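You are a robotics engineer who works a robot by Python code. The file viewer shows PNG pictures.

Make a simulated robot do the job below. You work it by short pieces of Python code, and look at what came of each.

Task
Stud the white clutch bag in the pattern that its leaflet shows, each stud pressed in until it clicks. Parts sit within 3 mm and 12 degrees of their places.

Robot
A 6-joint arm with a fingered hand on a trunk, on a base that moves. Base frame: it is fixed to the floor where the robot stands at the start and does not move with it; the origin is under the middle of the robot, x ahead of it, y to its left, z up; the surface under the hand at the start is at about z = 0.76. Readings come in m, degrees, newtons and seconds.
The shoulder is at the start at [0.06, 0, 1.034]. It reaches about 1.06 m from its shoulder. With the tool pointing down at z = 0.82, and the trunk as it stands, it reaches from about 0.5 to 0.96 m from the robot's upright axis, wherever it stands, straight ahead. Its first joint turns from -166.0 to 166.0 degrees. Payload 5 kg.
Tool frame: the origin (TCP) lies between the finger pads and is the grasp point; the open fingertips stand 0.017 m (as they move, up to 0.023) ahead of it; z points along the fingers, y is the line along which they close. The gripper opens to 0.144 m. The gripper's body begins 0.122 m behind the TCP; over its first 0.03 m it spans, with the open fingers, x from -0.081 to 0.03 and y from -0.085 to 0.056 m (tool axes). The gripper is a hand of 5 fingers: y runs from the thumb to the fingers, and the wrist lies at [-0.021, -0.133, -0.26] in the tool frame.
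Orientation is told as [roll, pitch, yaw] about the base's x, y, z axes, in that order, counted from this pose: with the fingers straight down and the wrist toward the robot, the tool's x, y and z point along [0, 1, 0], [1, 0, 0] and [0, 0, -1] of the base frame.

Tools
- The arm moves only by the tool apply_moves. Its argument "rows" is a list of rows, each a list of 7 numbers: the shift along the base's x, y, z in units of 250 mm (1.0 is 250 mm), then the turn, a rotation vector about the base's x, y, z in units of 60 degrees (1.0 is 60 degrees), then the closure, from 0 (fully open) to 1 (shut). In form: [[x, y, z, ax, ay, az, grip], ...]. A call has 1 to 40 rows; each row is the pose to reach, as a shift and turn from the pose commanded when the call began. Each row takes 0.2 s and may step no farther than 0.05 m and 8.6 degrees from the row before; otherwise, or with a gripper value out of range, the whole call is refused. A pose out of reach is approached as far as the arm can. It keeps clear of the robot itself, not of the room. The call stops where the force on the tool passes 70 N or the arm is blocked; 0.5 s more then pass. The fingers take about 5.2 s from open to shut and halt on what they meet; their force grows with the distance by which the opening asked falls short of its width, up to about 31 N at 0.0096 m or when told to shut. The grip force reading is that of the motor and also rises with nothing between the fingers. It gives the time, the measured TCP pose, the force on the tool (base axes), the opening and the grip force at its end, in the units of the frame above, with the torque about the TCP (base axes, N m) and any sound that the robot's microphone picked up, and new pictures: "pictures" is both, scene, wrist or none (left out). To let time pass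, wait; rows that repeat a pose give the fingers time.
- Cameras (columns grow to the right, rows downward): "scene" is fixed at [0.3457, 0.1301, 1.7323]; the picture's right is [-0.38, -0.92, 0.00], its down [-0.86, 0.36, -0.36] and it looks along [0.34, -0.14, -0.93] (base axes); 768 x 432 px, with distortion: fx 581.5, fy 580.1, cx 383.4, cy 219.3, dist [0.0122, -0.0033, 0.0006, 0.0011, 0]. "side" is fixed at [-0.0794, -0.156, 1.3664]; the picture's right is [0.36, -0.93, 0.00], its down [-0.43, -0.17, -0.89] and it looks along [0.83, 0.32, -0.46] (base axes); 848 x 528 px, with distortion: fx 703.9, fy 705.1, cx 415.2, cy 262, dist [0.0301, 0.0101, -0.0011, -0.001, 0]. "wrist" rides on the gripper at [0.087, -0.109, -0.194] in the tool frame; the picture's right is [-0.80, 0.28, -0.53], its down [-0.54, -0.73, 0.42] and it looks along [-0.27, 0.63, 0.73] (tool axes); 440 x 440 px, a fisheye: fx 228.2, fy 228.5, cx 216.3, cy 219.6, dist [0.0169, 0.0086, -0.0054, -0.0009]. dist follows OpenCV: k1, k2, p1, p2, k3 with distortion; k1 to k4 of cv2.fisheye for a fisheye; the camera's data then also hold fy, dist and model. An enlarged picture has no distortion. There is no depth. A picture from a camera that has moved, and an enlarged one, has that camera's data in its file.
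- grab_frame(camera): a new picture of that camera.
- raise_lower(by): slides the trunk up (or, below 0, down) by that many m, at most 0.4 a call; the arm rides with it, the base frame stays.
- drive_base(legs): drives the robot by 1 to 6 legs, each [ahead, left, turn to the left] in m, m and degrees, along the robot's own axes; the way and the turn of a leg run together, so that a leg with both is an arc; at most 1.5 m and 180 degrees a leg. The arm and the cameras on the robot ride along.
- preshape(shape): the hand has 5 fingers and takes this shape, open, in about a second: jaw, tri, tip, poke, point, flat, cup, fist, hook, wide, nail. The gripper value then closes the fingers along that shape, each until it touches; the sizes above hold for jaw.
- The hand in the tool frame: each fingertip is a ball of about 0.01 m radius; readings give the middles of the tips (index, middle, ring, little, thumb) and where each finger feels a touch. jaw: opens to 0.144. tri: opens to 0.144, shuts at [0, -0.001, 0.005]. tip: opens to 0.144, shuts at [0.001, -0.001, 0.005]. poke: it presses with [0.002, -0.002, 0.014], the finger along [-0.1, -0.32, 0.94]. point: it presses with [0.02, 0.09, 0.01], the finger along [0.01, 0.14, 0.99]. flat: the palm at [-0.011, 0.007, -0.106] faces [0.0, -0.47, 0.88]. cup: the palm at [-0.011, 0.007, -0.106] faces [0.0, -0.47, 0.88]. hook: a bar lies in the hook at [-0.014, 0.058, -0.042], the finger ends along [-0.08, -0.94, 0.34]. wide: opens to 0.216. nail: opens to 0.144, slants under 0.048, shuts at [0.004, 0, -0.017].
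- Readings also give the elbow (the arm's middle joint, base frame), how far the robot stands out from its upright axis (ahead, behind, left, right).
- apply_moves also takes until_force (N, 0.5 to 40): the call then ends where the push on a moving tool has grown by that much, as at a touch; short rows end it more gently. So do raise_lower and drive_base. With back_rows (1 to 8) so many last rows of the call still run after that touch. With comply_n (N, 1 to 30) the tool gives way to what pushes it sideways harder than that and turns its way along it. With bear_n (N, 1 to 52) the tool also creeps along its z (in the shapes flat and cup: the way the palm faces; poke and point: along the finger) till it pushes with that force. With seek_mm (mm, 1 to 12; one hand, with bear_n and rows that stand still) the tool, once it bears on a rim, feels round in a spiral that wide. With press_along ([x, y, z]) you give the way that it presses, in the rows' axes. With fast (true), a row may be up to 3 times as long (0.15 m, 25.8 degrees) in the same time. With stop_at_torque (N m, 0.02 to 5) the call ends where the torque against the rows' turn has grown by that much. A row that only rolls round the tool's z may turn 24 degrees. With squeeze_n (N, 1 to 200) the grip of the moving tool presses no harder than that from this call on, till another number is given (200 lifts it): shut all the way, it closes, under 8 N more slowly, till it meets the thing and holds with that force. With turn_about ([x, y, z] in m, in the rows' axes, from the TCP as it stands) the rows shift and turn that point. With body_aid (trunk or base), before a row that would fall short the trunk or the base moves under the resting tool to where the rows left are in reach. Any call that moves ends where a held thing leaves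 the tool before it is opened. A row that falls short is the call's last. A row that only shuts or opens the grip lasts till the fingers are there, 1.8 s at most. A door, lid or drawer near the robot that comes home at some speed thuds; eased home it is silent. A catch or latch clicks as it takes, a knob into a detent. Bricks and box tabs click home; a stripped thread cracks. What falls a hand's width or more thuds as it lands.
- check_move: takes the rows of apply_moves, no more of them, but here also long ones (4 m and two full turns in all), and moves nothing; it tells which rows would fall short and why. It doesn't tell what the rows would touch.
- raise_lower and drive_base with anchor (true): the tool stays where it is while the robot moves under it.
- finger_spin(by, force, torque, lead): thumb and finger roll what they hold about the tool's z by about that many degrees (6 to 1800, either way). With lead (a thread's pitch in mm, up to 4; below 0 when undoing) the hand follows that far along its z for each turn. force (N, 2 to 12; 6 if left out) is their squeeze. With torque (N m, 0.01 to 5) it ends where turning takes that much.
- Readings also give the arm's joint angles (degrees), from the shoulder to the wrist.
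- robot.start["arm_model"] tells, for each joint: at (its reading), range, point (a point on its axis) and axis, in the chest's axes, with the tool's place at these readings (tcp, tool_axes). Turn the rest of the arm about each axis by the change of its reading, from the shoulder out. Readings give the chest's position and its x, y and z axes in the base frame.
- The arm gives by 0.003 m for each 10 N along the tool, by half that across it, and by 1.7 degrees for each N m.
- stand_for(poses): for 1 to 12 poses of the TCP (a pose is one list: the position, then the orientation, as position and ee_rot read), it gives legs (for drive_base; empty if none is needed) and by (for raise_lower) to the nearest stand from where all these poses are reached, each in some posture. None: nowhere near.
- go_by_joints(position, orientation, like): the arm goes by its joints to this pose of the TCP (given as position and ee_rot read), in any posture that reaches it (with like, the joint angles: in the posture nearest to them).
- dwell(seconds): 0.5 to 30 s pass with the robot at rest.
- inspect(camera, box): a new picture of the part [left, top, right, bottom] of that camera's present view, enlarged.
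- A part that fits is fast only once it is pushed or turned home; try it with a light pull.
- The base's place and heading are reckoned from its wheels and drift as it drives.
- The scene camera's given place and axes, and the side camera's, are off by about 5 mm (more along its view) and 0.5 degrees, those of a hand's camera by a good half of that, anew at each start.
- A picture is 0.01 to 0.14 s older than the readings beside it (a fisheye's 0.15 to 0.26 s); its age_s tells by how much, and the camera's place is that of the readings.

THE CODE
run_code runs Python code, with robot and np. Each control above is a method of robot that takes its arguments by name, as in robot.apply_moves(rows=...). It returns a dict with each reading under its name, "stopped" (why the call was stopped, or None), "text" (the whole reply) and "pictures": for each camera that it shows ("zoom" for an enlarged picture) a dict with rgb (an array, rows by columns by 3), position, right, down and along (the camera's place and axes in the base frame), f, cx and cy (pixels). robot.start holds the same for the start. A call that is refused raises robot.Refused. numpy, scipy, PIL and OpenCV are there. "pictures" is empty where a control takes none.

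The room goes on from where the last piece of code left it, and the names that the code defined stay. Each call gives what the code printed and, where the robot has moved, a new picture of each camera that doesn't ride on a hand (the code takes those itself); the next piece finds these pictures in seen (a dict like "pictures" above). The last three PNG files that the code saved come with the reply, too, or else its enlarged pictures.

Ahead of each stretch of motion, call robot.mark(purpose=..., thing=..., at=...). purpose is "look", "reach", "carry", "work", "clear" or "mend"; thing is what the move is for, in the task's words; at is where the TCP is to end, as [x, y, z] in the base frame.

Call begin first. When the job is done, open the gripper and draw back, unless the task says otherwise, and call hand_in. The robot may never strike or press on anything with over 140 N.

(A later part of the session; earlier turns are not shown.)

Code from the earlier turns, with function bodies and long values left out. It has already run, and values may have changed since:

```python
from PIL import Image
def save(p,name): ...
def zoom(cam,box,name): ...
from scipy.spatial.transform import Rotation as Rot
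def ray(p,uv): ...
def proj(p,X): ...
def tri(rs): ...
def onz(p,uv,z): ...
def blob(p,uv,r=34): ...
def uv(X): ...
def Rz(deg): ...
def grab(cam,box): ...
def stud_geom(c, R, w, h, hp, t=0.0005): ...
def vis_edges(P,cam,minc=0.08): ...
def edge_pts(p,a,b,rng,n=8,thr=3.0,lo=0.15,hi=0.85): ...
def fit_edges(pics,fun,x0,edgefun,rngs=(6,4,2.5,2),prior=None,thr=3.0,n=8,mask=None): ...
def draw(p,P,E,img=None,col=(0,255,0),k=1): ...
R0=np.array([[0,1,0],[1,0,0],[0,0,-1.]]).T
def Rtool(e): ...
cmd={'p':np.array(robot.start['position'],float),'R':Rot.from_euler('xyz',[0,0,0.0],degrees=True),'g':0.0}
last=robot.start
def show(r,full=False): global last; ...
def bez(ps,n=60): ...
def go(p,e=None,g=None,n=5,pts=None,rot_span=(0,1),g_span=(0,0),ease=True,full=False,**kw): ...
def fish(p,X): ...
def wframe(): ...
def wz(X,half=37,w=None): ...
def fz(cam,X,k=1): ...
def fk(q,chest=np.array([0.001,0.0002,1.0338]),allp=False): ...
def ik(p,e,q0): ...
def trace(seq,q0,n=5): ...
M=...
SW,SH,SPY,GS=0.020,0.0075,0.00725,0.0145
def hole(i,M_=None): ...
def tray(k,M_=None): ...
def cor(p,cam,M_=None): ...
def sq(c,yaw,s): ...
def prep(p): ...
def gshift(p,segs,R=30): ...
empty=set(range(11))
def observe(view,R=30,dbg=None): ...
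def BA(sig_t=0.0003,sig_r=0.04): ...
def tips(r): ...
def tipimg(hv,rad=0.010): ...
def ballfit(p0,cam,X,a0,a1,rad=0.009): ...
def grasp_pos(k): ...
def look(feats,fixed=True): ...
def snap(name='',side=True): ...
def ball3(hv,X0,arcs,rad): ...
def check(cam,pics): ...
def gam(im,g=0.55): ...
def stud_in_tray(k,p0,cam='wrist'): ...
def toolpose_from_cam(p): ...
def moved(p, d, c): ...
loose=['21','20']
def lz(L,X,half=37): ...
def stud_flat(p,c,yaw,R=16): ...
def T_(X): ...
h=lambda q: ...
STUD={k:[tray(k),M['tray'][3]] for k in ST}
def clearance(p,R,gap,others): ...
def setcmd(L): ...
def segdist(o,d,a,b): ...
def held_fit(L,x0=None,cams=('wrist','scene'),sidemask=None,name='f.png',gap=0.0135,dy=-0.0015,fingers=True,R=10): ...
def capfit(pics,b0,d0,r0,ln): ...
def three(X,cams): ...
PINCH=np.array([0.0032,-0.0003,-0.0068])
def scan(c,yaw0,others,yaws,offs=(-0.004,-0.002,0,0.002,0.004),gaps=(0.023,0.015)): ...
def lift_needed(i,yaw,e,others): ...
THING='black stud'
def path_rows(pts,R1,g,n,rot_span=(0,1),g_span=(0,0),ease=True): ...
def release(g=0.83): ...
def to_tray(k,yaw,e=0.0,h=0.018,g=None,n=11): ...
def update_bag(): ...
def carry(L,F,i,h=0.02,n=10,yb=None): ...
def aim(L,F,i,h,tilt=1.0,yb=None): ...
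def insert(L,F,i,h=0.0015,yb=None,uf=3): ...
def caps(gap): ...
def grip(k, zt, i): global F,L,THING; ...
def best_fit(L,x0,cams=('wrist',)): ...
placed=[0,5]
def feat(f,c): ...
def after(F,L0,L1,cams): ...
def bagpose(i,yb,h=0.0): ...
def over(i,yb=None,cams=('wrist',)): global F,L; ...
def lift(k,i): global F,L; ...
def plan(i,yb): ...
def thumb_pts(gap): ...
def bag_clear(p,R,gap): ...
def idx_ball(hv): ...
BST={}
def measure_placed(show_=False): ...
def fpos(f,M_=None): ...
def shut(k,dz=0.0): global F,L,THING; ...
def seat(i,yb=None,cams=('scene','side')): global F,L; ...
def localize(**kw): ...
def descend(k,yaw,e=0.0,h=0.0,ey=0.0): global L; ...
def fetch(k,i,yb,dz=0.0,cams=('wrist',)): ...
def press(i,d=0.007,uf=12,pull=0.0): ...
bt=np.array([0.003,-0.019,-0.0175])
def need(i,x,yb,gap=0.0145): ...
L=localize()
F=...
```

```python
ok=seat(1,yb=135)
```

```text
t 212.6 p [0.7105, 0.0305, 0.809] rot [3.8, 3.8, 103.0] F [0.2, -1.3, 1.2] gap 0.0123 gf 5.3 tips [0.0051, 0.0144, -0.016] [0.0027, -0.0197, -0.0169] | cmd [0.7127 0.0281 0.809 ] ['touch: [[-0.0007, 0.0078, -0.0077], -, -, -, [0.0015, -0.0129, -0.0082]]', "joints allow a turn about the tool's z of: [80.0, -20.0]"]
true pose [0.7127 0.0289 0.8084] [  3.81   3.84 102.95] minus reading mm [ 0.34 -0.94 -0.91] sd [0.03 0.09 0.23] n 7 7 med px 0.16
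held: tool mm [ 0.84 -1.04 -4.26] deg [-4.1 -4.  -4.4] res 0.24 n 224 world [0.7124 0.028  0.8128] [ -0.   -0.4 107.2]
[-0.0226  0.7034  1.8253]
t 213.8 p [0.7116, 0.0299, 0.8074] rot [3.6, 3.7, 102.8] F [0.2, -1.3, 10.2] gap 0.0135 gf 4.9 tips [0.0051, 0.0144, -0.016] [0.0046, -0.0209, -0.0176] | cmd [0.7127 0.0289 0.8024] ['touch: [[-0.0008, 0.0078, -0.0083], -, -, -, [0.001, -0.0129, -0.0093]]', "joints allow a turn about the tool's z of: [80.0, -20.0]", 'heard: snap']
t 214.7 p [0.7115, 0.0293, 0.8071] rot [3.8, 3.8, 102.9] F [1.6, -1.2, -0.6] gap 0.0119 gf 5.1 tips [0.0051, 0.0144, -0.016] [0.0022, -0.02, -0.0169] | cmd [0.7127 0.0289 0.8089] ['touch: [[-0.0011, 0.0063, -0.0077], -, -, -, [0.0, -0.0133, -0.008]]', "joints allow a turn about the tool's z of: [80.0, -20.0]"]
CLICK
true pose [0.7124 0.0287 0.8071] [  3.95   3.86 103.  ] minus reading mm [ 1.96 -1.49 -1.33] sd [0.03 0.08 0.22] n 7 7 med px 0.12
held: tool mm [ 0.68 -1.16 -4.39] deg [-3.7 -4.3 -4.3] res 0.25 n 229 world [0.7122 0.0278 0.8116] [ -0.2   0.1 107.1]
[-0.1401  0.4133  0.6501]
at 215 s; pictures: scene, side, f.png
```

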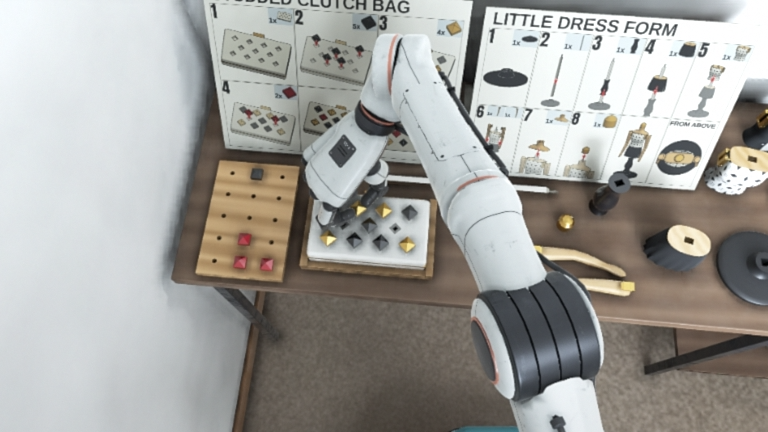

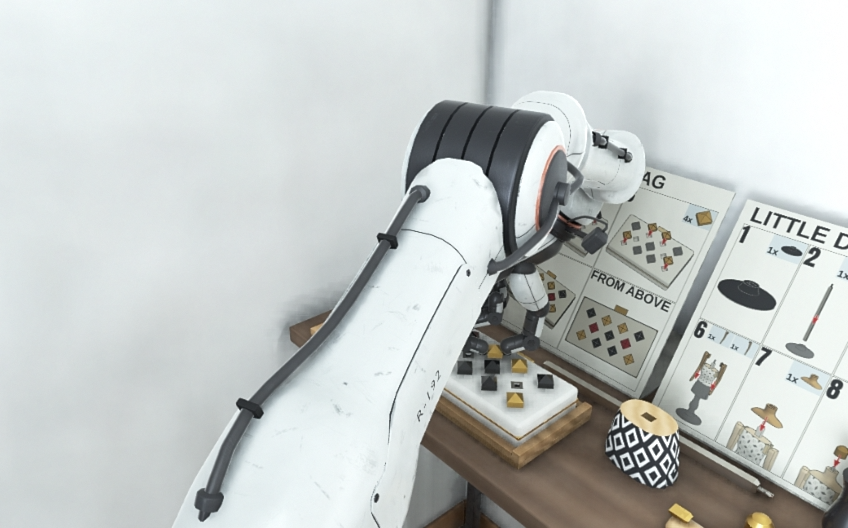

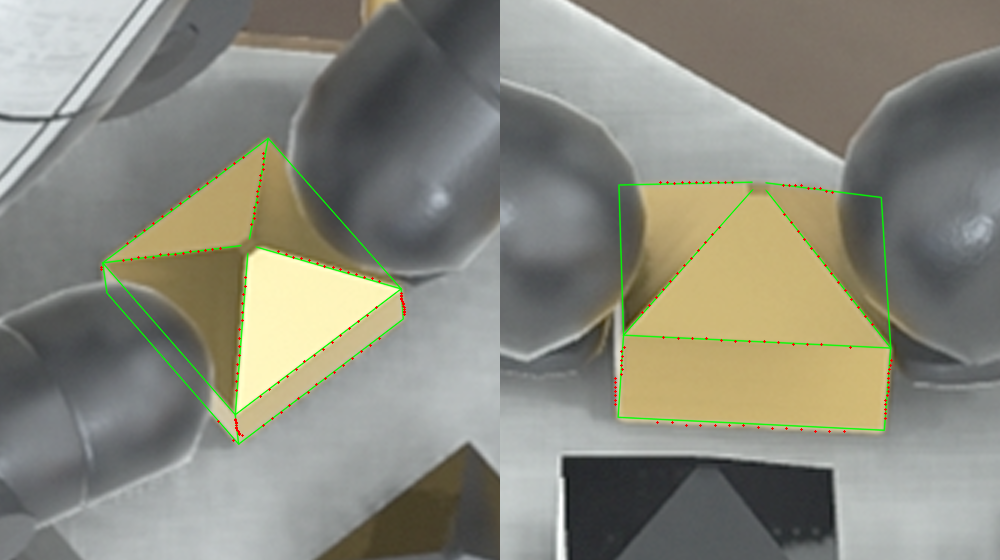

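```python
release()
r=to_tray('31',50,e=-0.0015,h=0.02)
loose.remove('41');update_bag();measure_placed();L=localize()
r=descend('31',50,-0.0015,0.0025);hv=snap()
```

```text
t 216.2 p [0.7123, 0.0305, 0.8089] rot [3.7, 3.8, 102.9] F [0.7, 0.0, 1.2] gap 0.0258 gf 0.1 tips [0.0038, 0.0237, -0.0159] [0.0033, -0.0236, -0.0184] | cmd [0.7127 0.0289 0.8089] ['mean force: [0.15, -0.2, -0.28]', "joints allow a turn about the tool's z of: [80.0, -20.0]"]
t 220.0 p [0.7488, 0.2263, 0.7866] rot [-0.4, -0.2, 50.2] F [-0.9, 0.2, 0.1] gap 0.0258 gf 0.1 tips [0.0038, 0.0237, -0.0159] [0.0033, -0.0236, -0.0184] | cmd [0.7498 0.2256 0.7885] ["joints allow a turn about the tool's z of: [20.0, -60.0]"]
bag moved mm [-0.19  0.47] deg 0.13 n 4 med res mm 0.03
0 cams 1 off mm [ 0.72  0.67 -0.  ] turn 1.3 0.23
5 cams 1 off mm [ 0.71  0.61 -0.  ] turn 0.1 0.25
9 cams 1 off mm [ 0.65  0.59 -0.  ] turn 0.1 0.25
3 cams 2 off mm [0.05 0.06 0.56] turn -0.5 0.24
8 cams 1 off mm [ 0.61  0.55 -0.  ] turn 0.6 0.24
2 cams 2 off mm [-0.    0.01  0.61] turn -0.6 0.24
10 cams 2 off mm [0.04 0.04 0.55] turn 0.2 0.24
7 cams 1 off mm [0.59 0.64 0.  ] turn 0.2 0.25
1 cams 1 off mm [0.69 0.63 0.  ] turn -0.1 0.24
true pose [0.7479 0.2269 0.7874] [-0.28 -0.1  50.18] minus reading mm [-0.41  1.71 -0.63] sd [0.17 0.1  0.38] n 2 2 med px 0.03
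stud [  0.7483   0.2265 -27.492 ] off mm [-0.02  0.11] res 0.24
in tool mm [-0.4 -0.  12.1] z 0.7873
t 221.6 p [0.7508, 0.226, 0.7714] rot [-0.2, 0.0, 49.7] F [0.5, 0.4, -0.1] gap 0.0258 gf 0.1 tips [0.0038, 0.0237, -0.0159] [0.0033, -0.0236, -0.0184] | cmd [0.7498 0.2257 0.771 ] ["joints allow a turn about the tool's z of: [20.0, -60.0]"]
true pose [0.7501 0.2249 0.7721] [-0.16 -0.06 49.78] minus reading mm [-0.2  -0.59  0.88] sd [0.17 0.12 0.36] n 2 2 med px 0.03
stud in tool mm [ 2.4  0.1 -3.2] nail height 3.1 bag (46.9, 37.9)
at 222 s; pictures: scene, side, s.png
```

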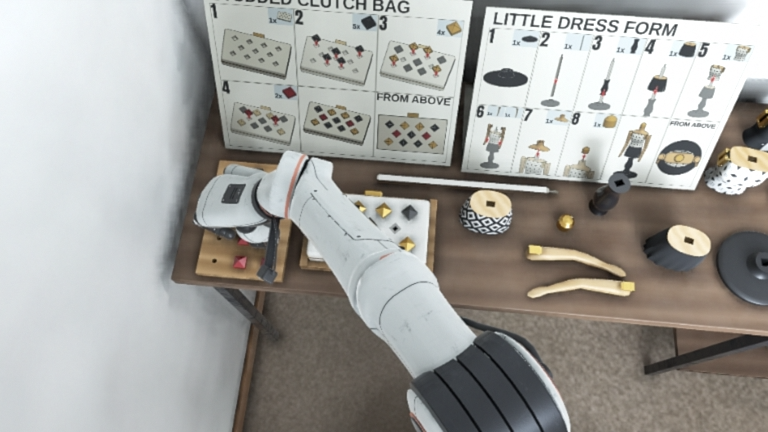

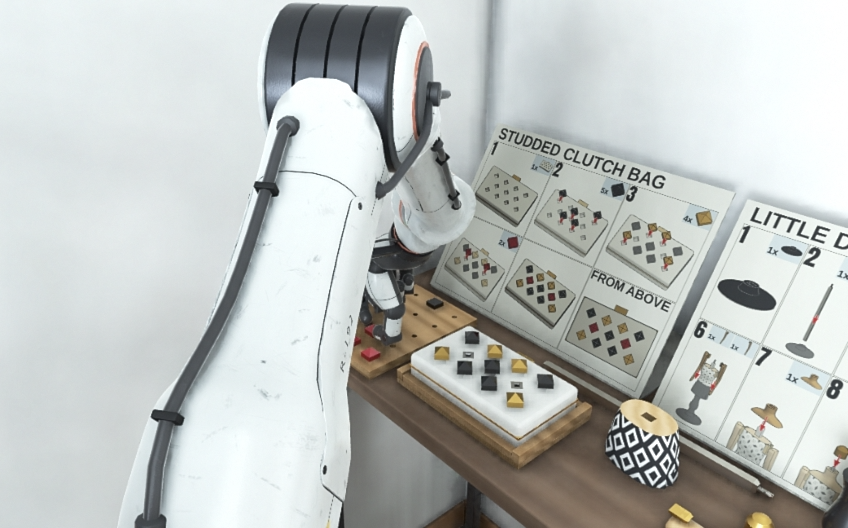

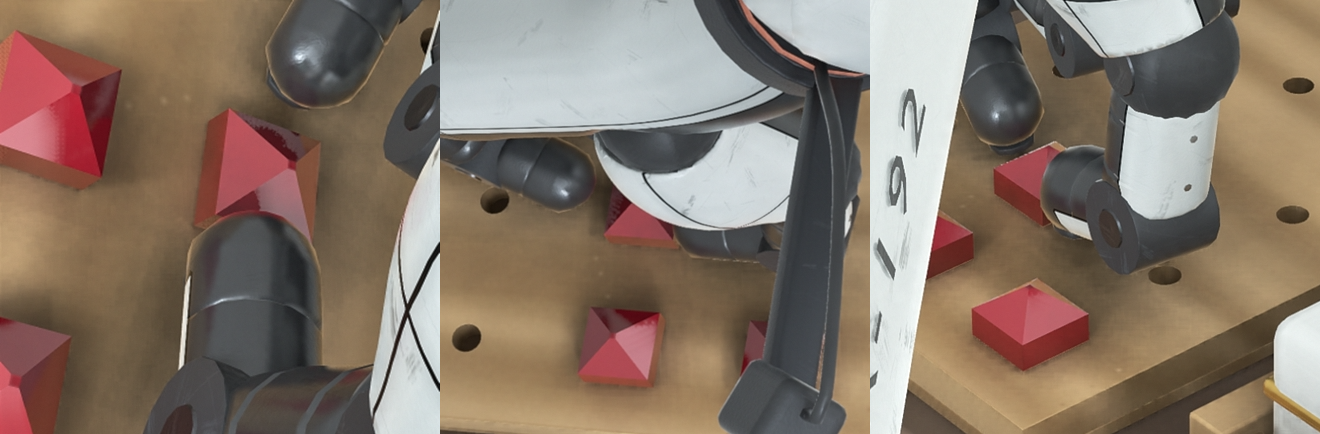

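```python
if fetch('31',6,135):
    F=held_fit(L,F['x'],cams=('scene','side'),R=4,name='f2.png');print('tip-hole',(F['c']+F['R']@[0,0,-0.0083]-hole(6))*1000)
    print(need(6,F['x'],135),need(6,F['x'],135,0.021))
    Image.fromarray(gam(fz('side',F['c'],0.7)['rgb'],0.7)).save('b.png')
```

```text
t 222.9 p [0.7507, 0.2261, 0.7719] rot [-0.2, 0.0, 49.7] F [0.0, 0.4, 2.0] gap 0.0136 gf 5.5 tips [0.0043, 0.0154, -0.0162] [0.0027, -0.0187, -0.0181] | cmd [0.7501 0.2249 0.7721] ['mean force: [0.05, 0.19, 0.57]', 'touch: [[-0.0017, 0.0088, -0.0073], -, -, -, [-0.0008, -0.0118, -0.0085]]', "joints allow a turn about the tool's z of: [20.0, -60.0]"]
true pose [0.7499 0.2251 0.7715] [-0.19 -0.04 49.82] minus reading mm [-0.25 -0.54 -0.2 ] sd [0.17 0.12 0.35] n 2 2 med px 0.0
held: tool mm [ 2.8  -1.49 -5.06] deg [ 0.3  0.2 -6.2] res 0.05 n 104 world [0.7468 0.2257 0.7766] [ 0.1  0.3 56.1]
t 224.2 p [0.7511, 0.2242, 0.7889] rot [-0.2, 0.0, 49.7] F [-0.2, -0.5, 0.0] gap 0.0132 gf 5.1 tips [0.0043, 0.0154, -0.0162] [0.0027, -0.0187, -0.0181] | cmd [0.7499 0.2251 0.7895] ['touch: [[-0.0019, 0.0093, -0.0066], -, -, -, [-0.0015, -0.0105, -0.0069]]', "joints allow a turn about the tool's z of: [20.0, -60.0]"]
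true pose [0.7505 0.2245 0.7891] [-0.17  0.06 49.68] minus reading mm [ 0.24 -0.67  0.21] sd [0.16 0.1  0.39] n 2 2 med px 0.01
held: tool mm [ 2.43 -1.39 -4.2 ] deg [ 0.3 -1.4 -6.3] res 0.05 n 100 world [0.7477 0.225  0.7933] [-1.6  0.4 56. ]
[ 0.658 -0.015  0.857] [  1.4  -0.2 101.2] [  12.   45.    0.   70.    2.  101. -154.] 0.0 0.088 0.076
[ 0.658 -0.015  0.807] [  1.4  -0.2 101.2] [  12.   49.    0.   71.    5.   96. -154.] 0.0 0.09 0.089
clear {'thumb': -5.4, 'index': -4.7} {'thumb': -6.1, 'index': -6.0}
every row is in reach
fingertips at the last pose, as now bent (base frame): [[0.652, 0.0, 0.823], [0.673, -0.016, 0.887], [0.698, -0.014, 0.897], [0.714, -0.012, 0.905], [0.66, -0.034, 0.825]]
t 227.0 p [0.6583, -0.0161, 0.827] rot [1.4, -0.3, 101.3] F [0.5, 0.6, 0.3] gap 0.0132 gf 4.8 tips [0.0043, 0.0154, -0.0162] [0.0027, -0.0187, -0.0181] | cmd [ 0.658  -0.0154  0.8267] ['touch: [[-0.0022, 0.0096, -0.0074], -, -, -, [-0.0017, -0.0106, -0.0073]]', "joints allow a turn about the tool's z of: [90.0, -10.0]"]
[12.4, 47.1, 0.0, 71.1, 3.7, 98.0, -154.1]
true pose [ 0.6593 -0.0156  0.8264] [  1.47  -0.31 101.28] minus reading mm [ 1.25 -0.54 -0.19] sd [0.13 0.61 1.08] n 1 1 med px 0.01
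held: tool mm [ 2.16 -1.02 -3.61] deg [-0.  -2.1 -6.1] res 0.03 n 105 world [ 0.6575 -0.017   0.8301] [ -0.7  -0.4 107.3]
tip-hole [ 1.5346  0.3322 10.7592]
held: tool mm [ 2.46 -1.29 -3.4 ] deg [ 0.2 -1.9 -6. ] res 0.24 n 225 world [ 0.6572 -0.0173  0.8299] [ -0.5  -0.2 107.3]
tip-hole [ 1.2616 -0.0286 10.558 ]
(6.2, 5.2) (6.8, 6.2)
at 227 s; pictures: scene, side, f.png, f2.png, b.png
```

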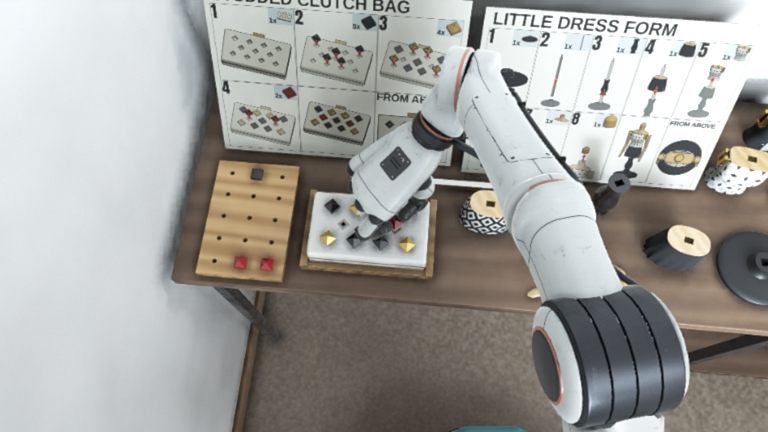

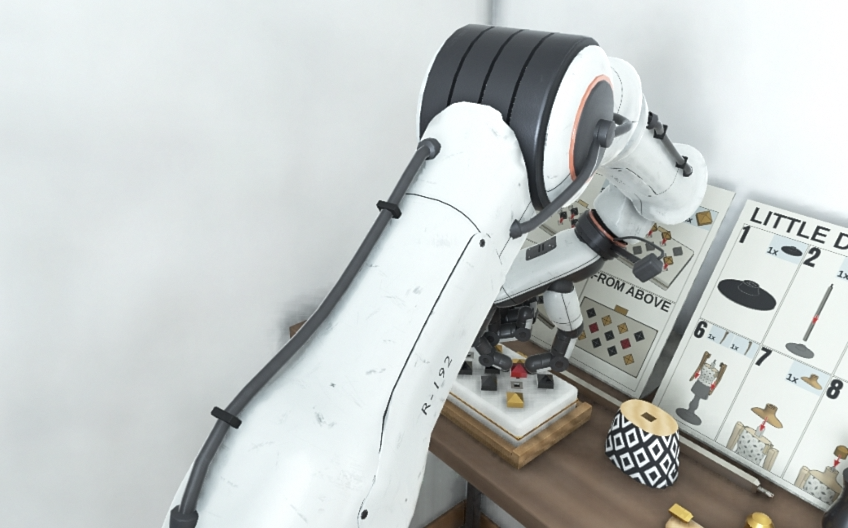

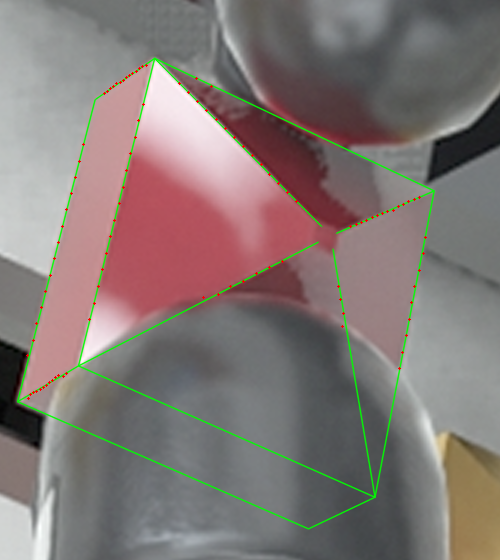

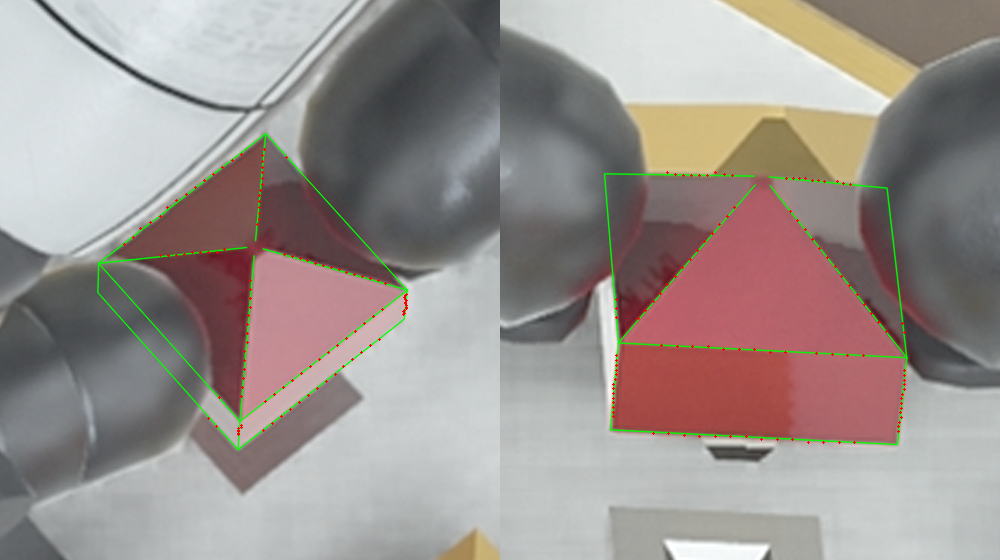

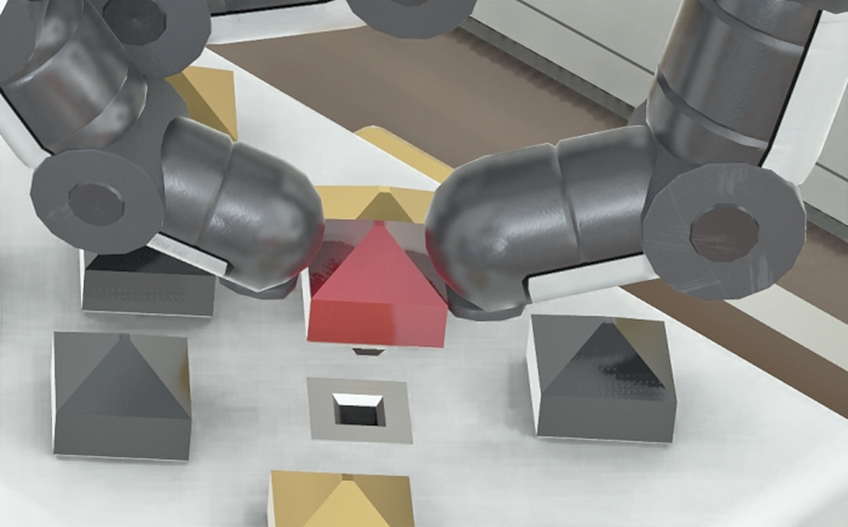

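```python
r=insert(L,F,6,h=0.0048,yb=135,uf=2.5);empty.discard(6)
L=localize();F=held_fit(L,F['x'],cams=('scene','side'));print((F['c']-hole(6))*1000,'tip',(F['c']+F['R']@[0,0,-0.0083]-hole(6))*1000)
Image.fromarray(gam(fz('side',F['c'],0.7)['rgb'],0.7)).save('b.png')
```

```text
t 228.8 p [0.6569, -0.0153, 0.8144] rot [2.2, -0.2, 101.6] F [-0.5, 0.5, -0.2] gap 0.0132 gf 4.7 tips [0.0043, 0.0154, -0.0162] [0.0027, -0.0187, -0.0181] | cmd [ 0.6581 -0.0155  0.8123] ['touch: [[-0.0024, 0.0088, -0.0072], -, -, -, [-0.0024, -0.0111, -0.0071]]', "joints allow a turn about the tool's z of: [90.0, -20.0]"]
true pose [ 0.6578 -0.0152  0.8128] [  2.36  -0.16 101.77] minus reading mm [ 0.75 -1.58 -0.62] sd [0.12 0.74 1.25] n 1 1 med px 0.01
held: tool mm [ 2.26 -1.29 -3.57] deg [ 0.4 -2.  -5.9] res 0.22 n 229 world [ 0.656  -0.0169  0.8165] [  0.4   0.1 107.7]
[-0.0462  0.2791  5.4789] tip [-0.0915  0.2455 -2.8209]
at 229 s; pictures: scene, side, f.png, b.png
```

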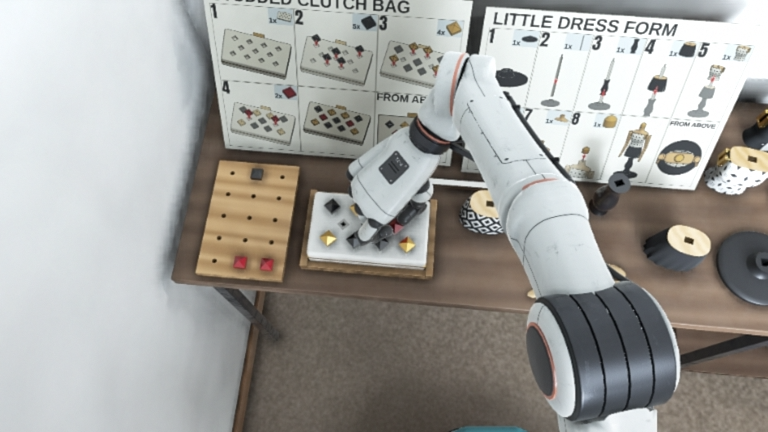

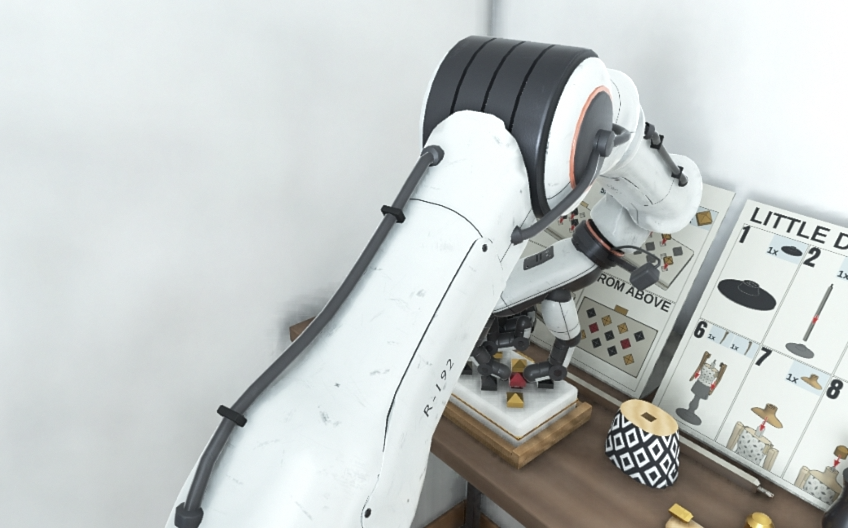

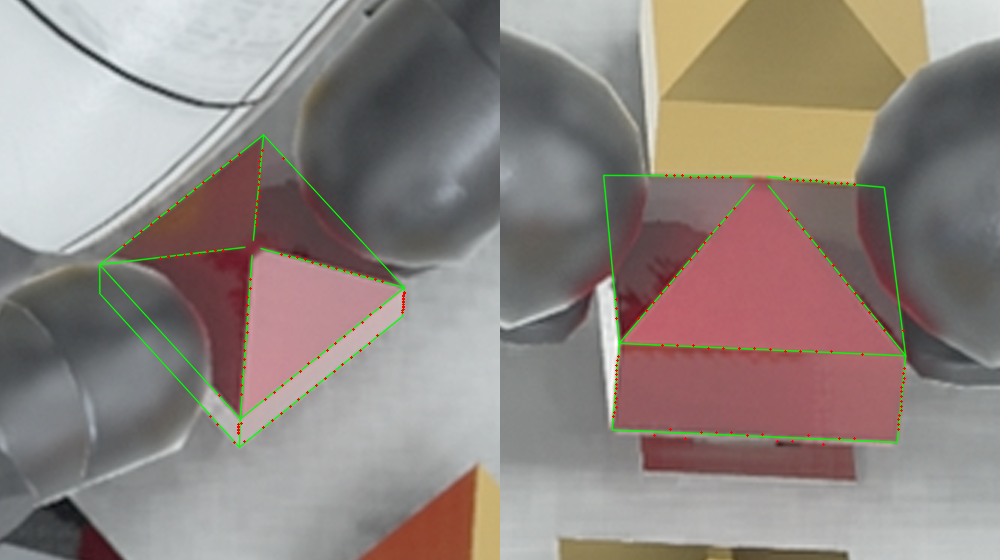

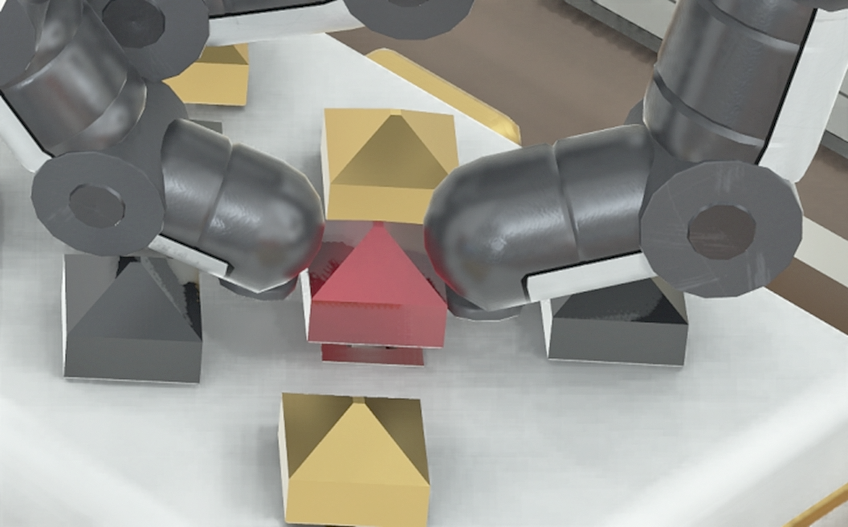

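```python
setcmd(L)
r=go(cmd['p']-[0,0,0.0013],n=1,until_force=2.5)
r=go(cmd['p'],g=0.87,n=1,squeeze_n=200)
L=localize();F=held_fit(L,np.r_[(hole(6)+[0,0,0.002]-L['p'])@L['R'],F['x'][3:]],cams=('side','scene'),gap=0.019,dy=0);print((F['c']-hole(6))*1000)
Image.fromarray(gam(fz('side',F['c'],0.7)['rgb'],0.7)).save('b.png')
```

```text
t 229.4 p [0.6559, -0.0161, 0.8121] rot [2.2, -0.1, 101.6] F [0.2, 0.8, 1.1] gap 0.0132 gf 5.4 tips [0.0043, 0.0154, -0.0162] [0.0027, -0.0187, -0.0181] | cmd [ 0.6578 -0.0152  0.8115] ['touch: [[-0.0022, 0.0102, -0.0077], -, -, -, [-0.0028, -0.0182, -0.0094]]', "joints allow a turn about the tool's z of: [90.0, -20.0]"]
t 230.4 p [0.656, -0.0163, 0.8121] rot [2.2, -0.1, 101.6] F [0.0, 0.3, 1.7] gap 0.018 gf 0.0 tips [0.0044, 0.0188, -0.0162] [0.0038, -0.0221, -0.0173] | cmd [ 0.6578 -0.0152  0.8115] ['mean force: [-0.57, 0.11, 1.62]', 'touch: [[0.005, 0.0306, -0.0101], -, -, -, [-0.003, -0.0352, -0.012]]', "joints allow a turn about the tool's z of: [90.0, -20.0]"]
true pose [ 0.6581 -0.0163  0.8123] [  2.22  -0.15 101.75] minus reading mm [ 1.34 -1.21 -0.5 ] sd [0.12 0.7  1.17] n 1 1 med px 0.01
held: tool mm [ 2.37 -0.47 -0.4 ] deg [ 0.1 -2.  -5.7] res 0.24 n 281 world [ 0.6559 -0.0173  0.8128] [  0.2  -0.2 107.4]
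[-0.1394 -0.0279  1.8106]
at 230 s; pictures: scene, side, f.png, b.png
```

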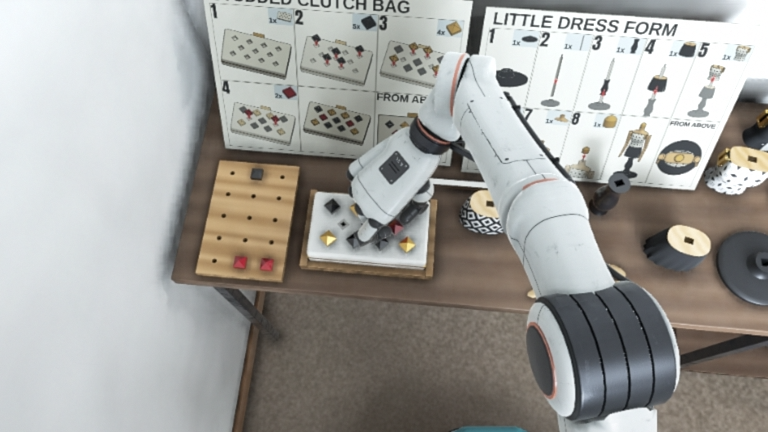

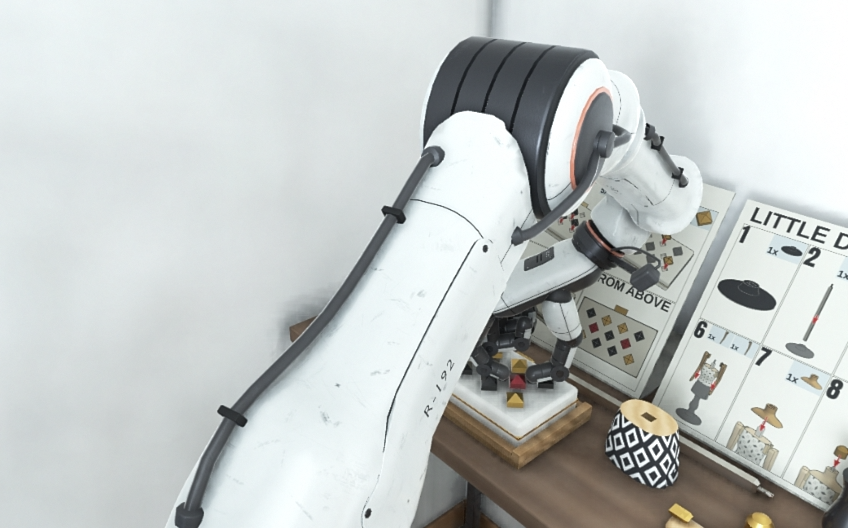

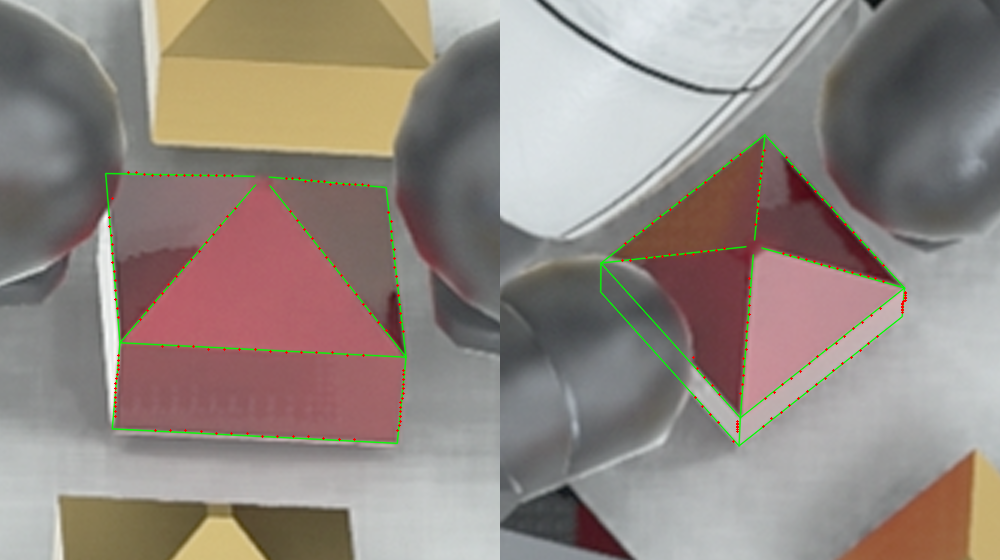

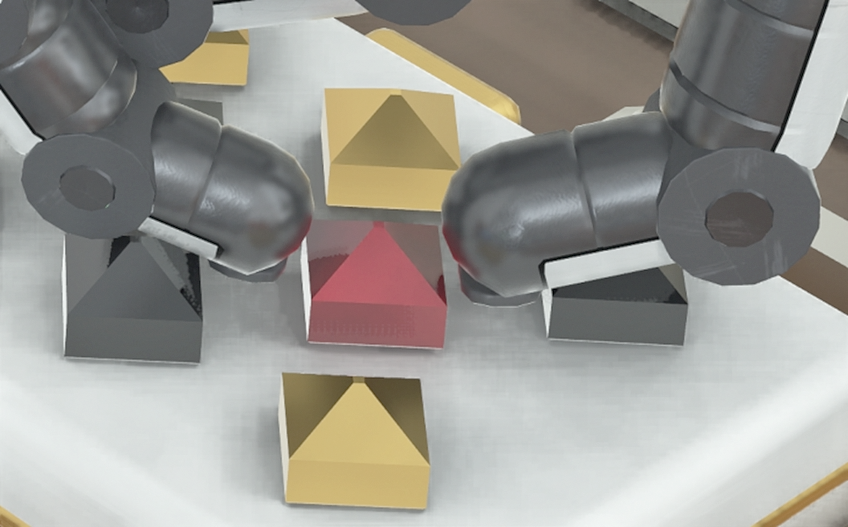

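```python
def above(i):
    global L
    apex=F['c']+F['R']@[0,0,SH+SPY];setcmd(L)
    t=apex-L['R']@[0.0008,-0.0008,-0.0068]
    robot.mark(purpose='work',thing=THING,at=list(map(float,t-[0,0,0.001])))
    t=t+[0,0,0.0045]
    go(t,g=1.0,n=5,pts=bez([cmd['p'],cmd['p']+[0,0,0.01],t]),g_span=(0.45,0),squeeze_n=5)
    L=localize();print('apex in tool',T_(apex))
above(6)
hv=snap();Image.fromarray(gam(fz('side',F['c']+[0,0,0.01],0.7)['rgb'],0.7)).save('b.png')
```

```text
t 231.9 p [0.6542, -0.0138, 0.8254] rot [2.1, -0.2, 101.6] F [0.2, 0.3, -0.4] gap 0.0001 gf 2.9 tips [0.0061, 0.0082, -0.0143] [0.0031, -0.0111, -0.0163] | cmd [ 0.6563 -0.0164  0.8252] ["joints allow a turn about the tool's z of: [90.0, -20.0]"]
true pose [ 0.6558 -0.0163  0.8246] [  2.29  -0.18 101.83] minus reading mm [ 1.59 -2.09 -0.59] sd [0.14 0.73 1.29] n 1 1 med px 0.01
apex in tool [ 0.2 -1.  -2.9]
at 232 s; pictures: scene, side, s.png, b.png
```

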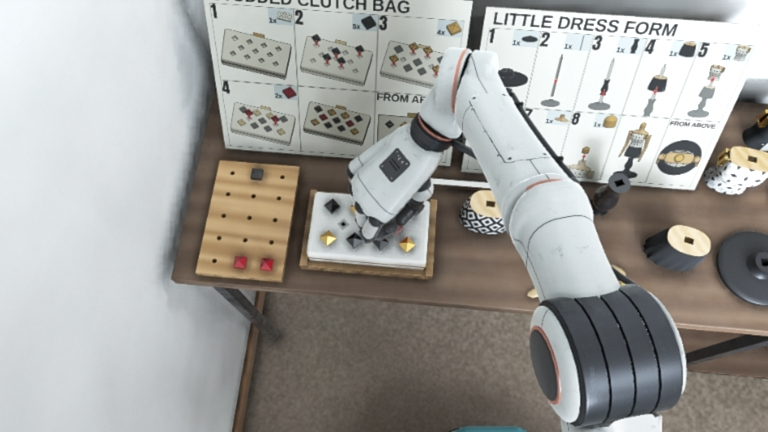

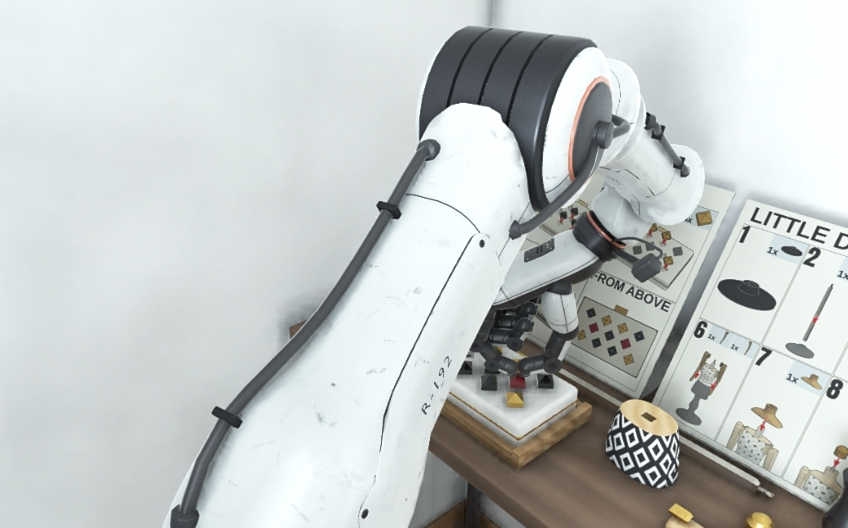

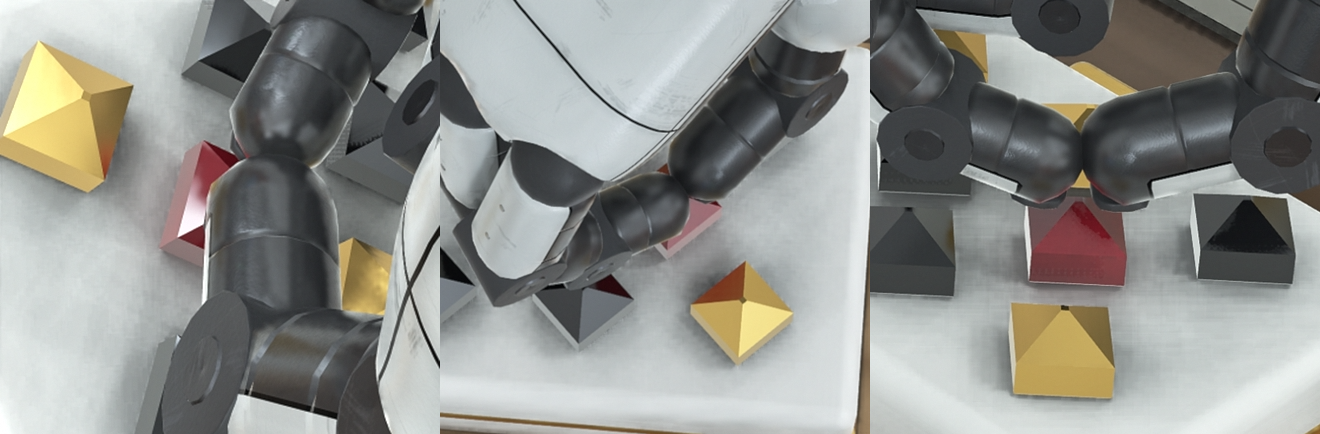

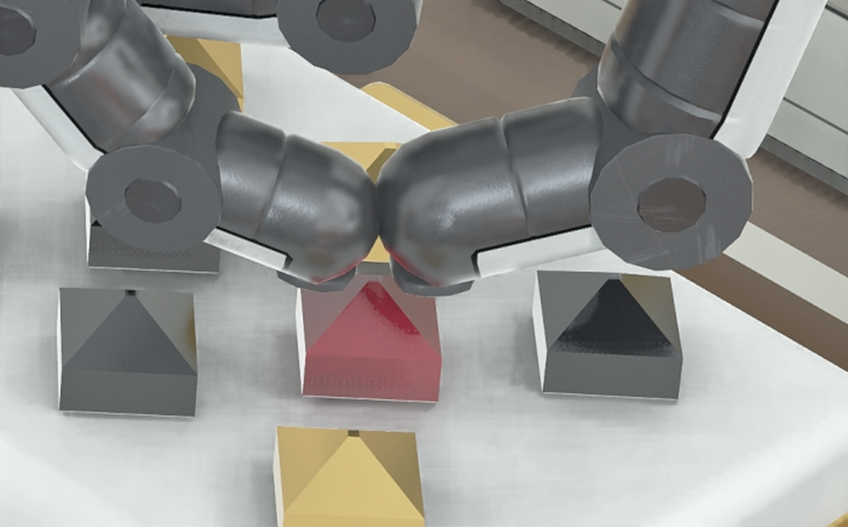

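```python
setcmd(L)
r=go(cmd['p']+L['R']@[-0.0007,0,0]-[0,0,0.0115],n=7,until_force=10)
L=localize();F=held_fit(L,np.r_[(hole(6)+[0,0,0.001]-L['p'])@L['R'],F['x'][3:]],cams=('side','scene'),gap=-0.002,dy=0);print((F['c']-hole(6))*1000)
Image.fromarray(gam(fz('side',F['c']+[0,0,0.01],0.7)['rgb'],0.7)).save('b.png')
```

```text
t 233.8 p [0.6563, -0.0132, 0.8168] rot [2.1, -0.2, 101.6] F [-0.5, 0.7, 9.1] gap 0.0001 gf 4.7 tips [0.0059, 0.0059, -0.0163] [0.0026, -0.011, -0.0189] | cmd [ 0.6565 -0.0162  0.8131] ["joints allow a turn about the tool's z of: [90.0, -20.0]", 'heard: snap']
true pose [ 0.6572 -0.0149  0.8167] [  2.18  -0.12 101.7 ] minus reading mm [ 1.93 -1.04 -0.4 ] sd [0.12 0.66 1.14] n 1 1 med px 0.01
held: tool mm [ 1.47 -2.12  4.96] deg [ 0.5 -2.7 -5.8] res 0.24 n 147 world [ 0.6561 -0.0173  0.8118] [ -0.5   0.3 107.5]
[ 0.0298 -0.0432  0.8226]
at 234 s; pictures: scene, side, f.png, b.png
```

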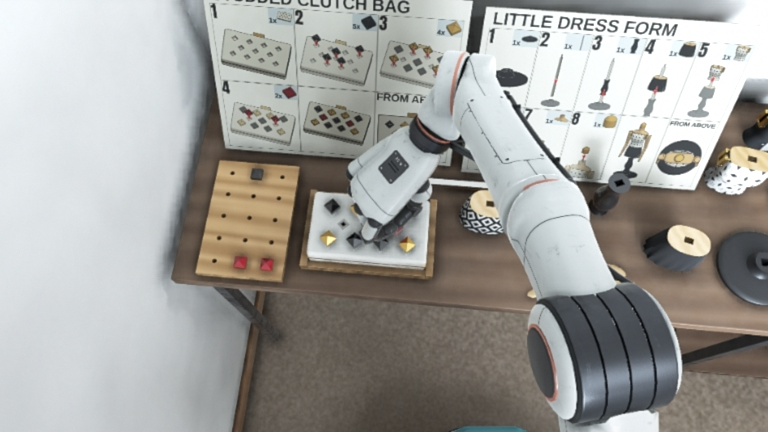

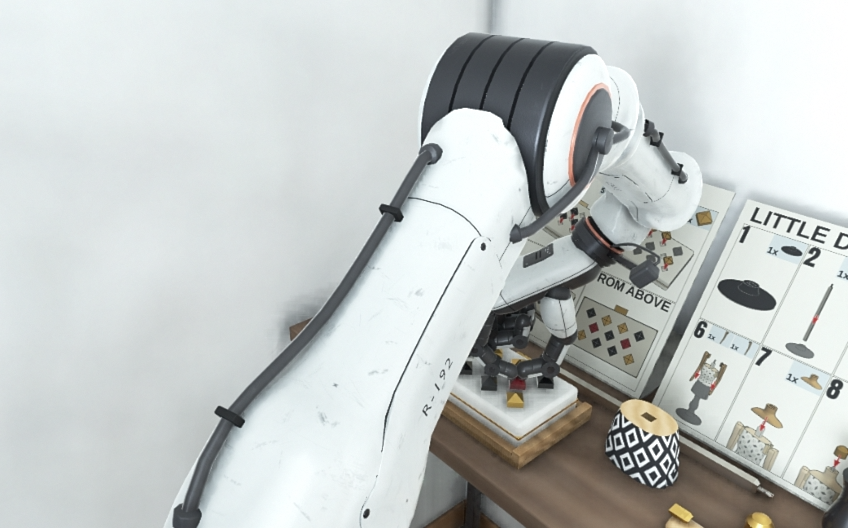

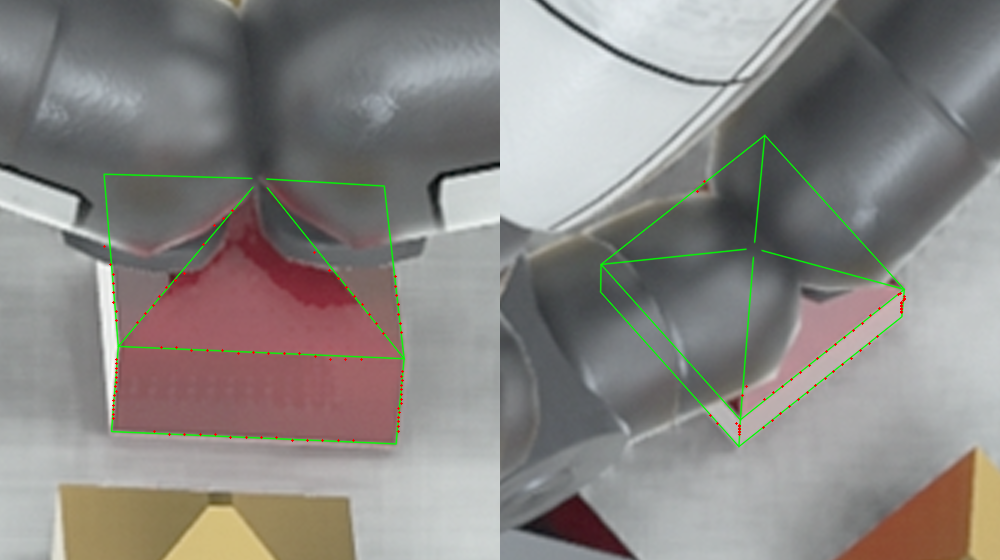

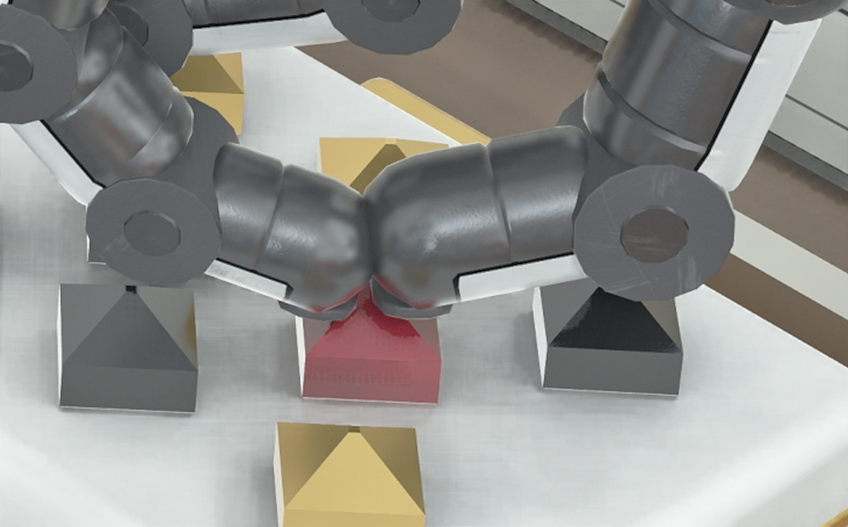

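```python
placed.append(6);BST[6]=np.array([0,0,0.0006])
k='42';yaw=39;e_=-0.001
gp=STUD[k][0]-Rtool([0,0,yaw])@(PINCH+[e_,0,0]);t=gp+[0,0,0.02]
robot.mark(purpose='reach',thing='red stud',at=list(map(float,gp)))
s=cmd['p'];pts=bez([s,[s[0],s[1],0.865],[s[0],s[1],0.865],[t[0],t[1],0.865],[t[0],t[1],0.84],t])
r=go(t,[0,0,yaw],g=0.83,n=12,pts=pts,rot_span=(0.15,0.95),g_span=(0.2,0),squeeze_n=200)
update_bag();measure_placed();L=localize()
if 0.022<last['finger_gap']<0.028: r=descend('42',yaw,e_,0.0023);hv=snap()
```

```text
t 237.2 p [0.6907, 0.2033, 0.7883] rot [-0.2, 0.5, 38.9] F [0.2, 0.3, 0.0] gap 0.0227 gf 0.1 tips [0.0027, 0.022, -0.015] [0.0022, -0.0243, -0.0181] | cmd [0.6914 0.2036 0.7885] ["joints allow a turn about the tool's z of: [10.0, -100.0]"]
bag not seen
0 cams 1 off mm [ 0.76  0.68 -0.  ] turn 1.4 0.25
5 cams 2 off mm [ 0.01 -0.03  0.68] turn 0.2 0.25
9 cams 2 off mm [-0.01 -0.05  0.69] turn 0.1 0.25
3 cams 2 off mm [0.12 0.05 0.57] turn -0.5 0.23
8 cams 1 off mm [ 0.64  0.54 -0.  ] turn 0.7 0.24
2 cams 2 off mm [ 0.04 -0.02  0.62] turn -0.6 0.24
10 cams 2 off mm [0.11 0.02 0.55] turn 0.2 0.24
7 cams 1 off mm [0.61 0.62 0.  ] turn 0.2 0.24
1 cams 2 off mm [ 0.04 -0.    0.63] turn -0.1 0.24
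6 cams 2 off mm [ 0.04 -0.02  0.69] turn -0.0 0.25
true pose [0.6894 0.205  0.7887] [-0.06  0.78 38.95] minus reading mm [-1.78 -0.62  1.28] sd [0.32 0.31 0.6 ] n 8 3 med px 0.11
stud [  0.6893   0.2054 -27.6057] off mm [-0.44  0.28] res 0.25
in tool mm [ 0.4  0.4 13.4] z 0.7881
t 238.8 p [0.6918, 0.2034, 0.7708] rot [-0.2, -0.6, 38.9] F [1.4, -0.6, -0.1] gap 0.0227 gf 0.1 tips [0.0027, 0.022, -0.015] [0.0022, -0.0243, -0.0181] | cmd [0.691  0.2039 0.7708] ["joints allow a turn about the tool's z of: [10.0, -100.0]"]
true pose [0.6916 0.2032 0.771 ] [-0.08 -0.45 38.95] minus reading mm [-0.18 -0.41  0.34] sd [0.56 0.44 0.69] n 3 2 med px 0.09
stud in tool mm [ 3.1 -0.3 -4.3] nail height 2.4 bag (18.6, 5.6)
at 239 s; pictures: scene, side, s.png
```

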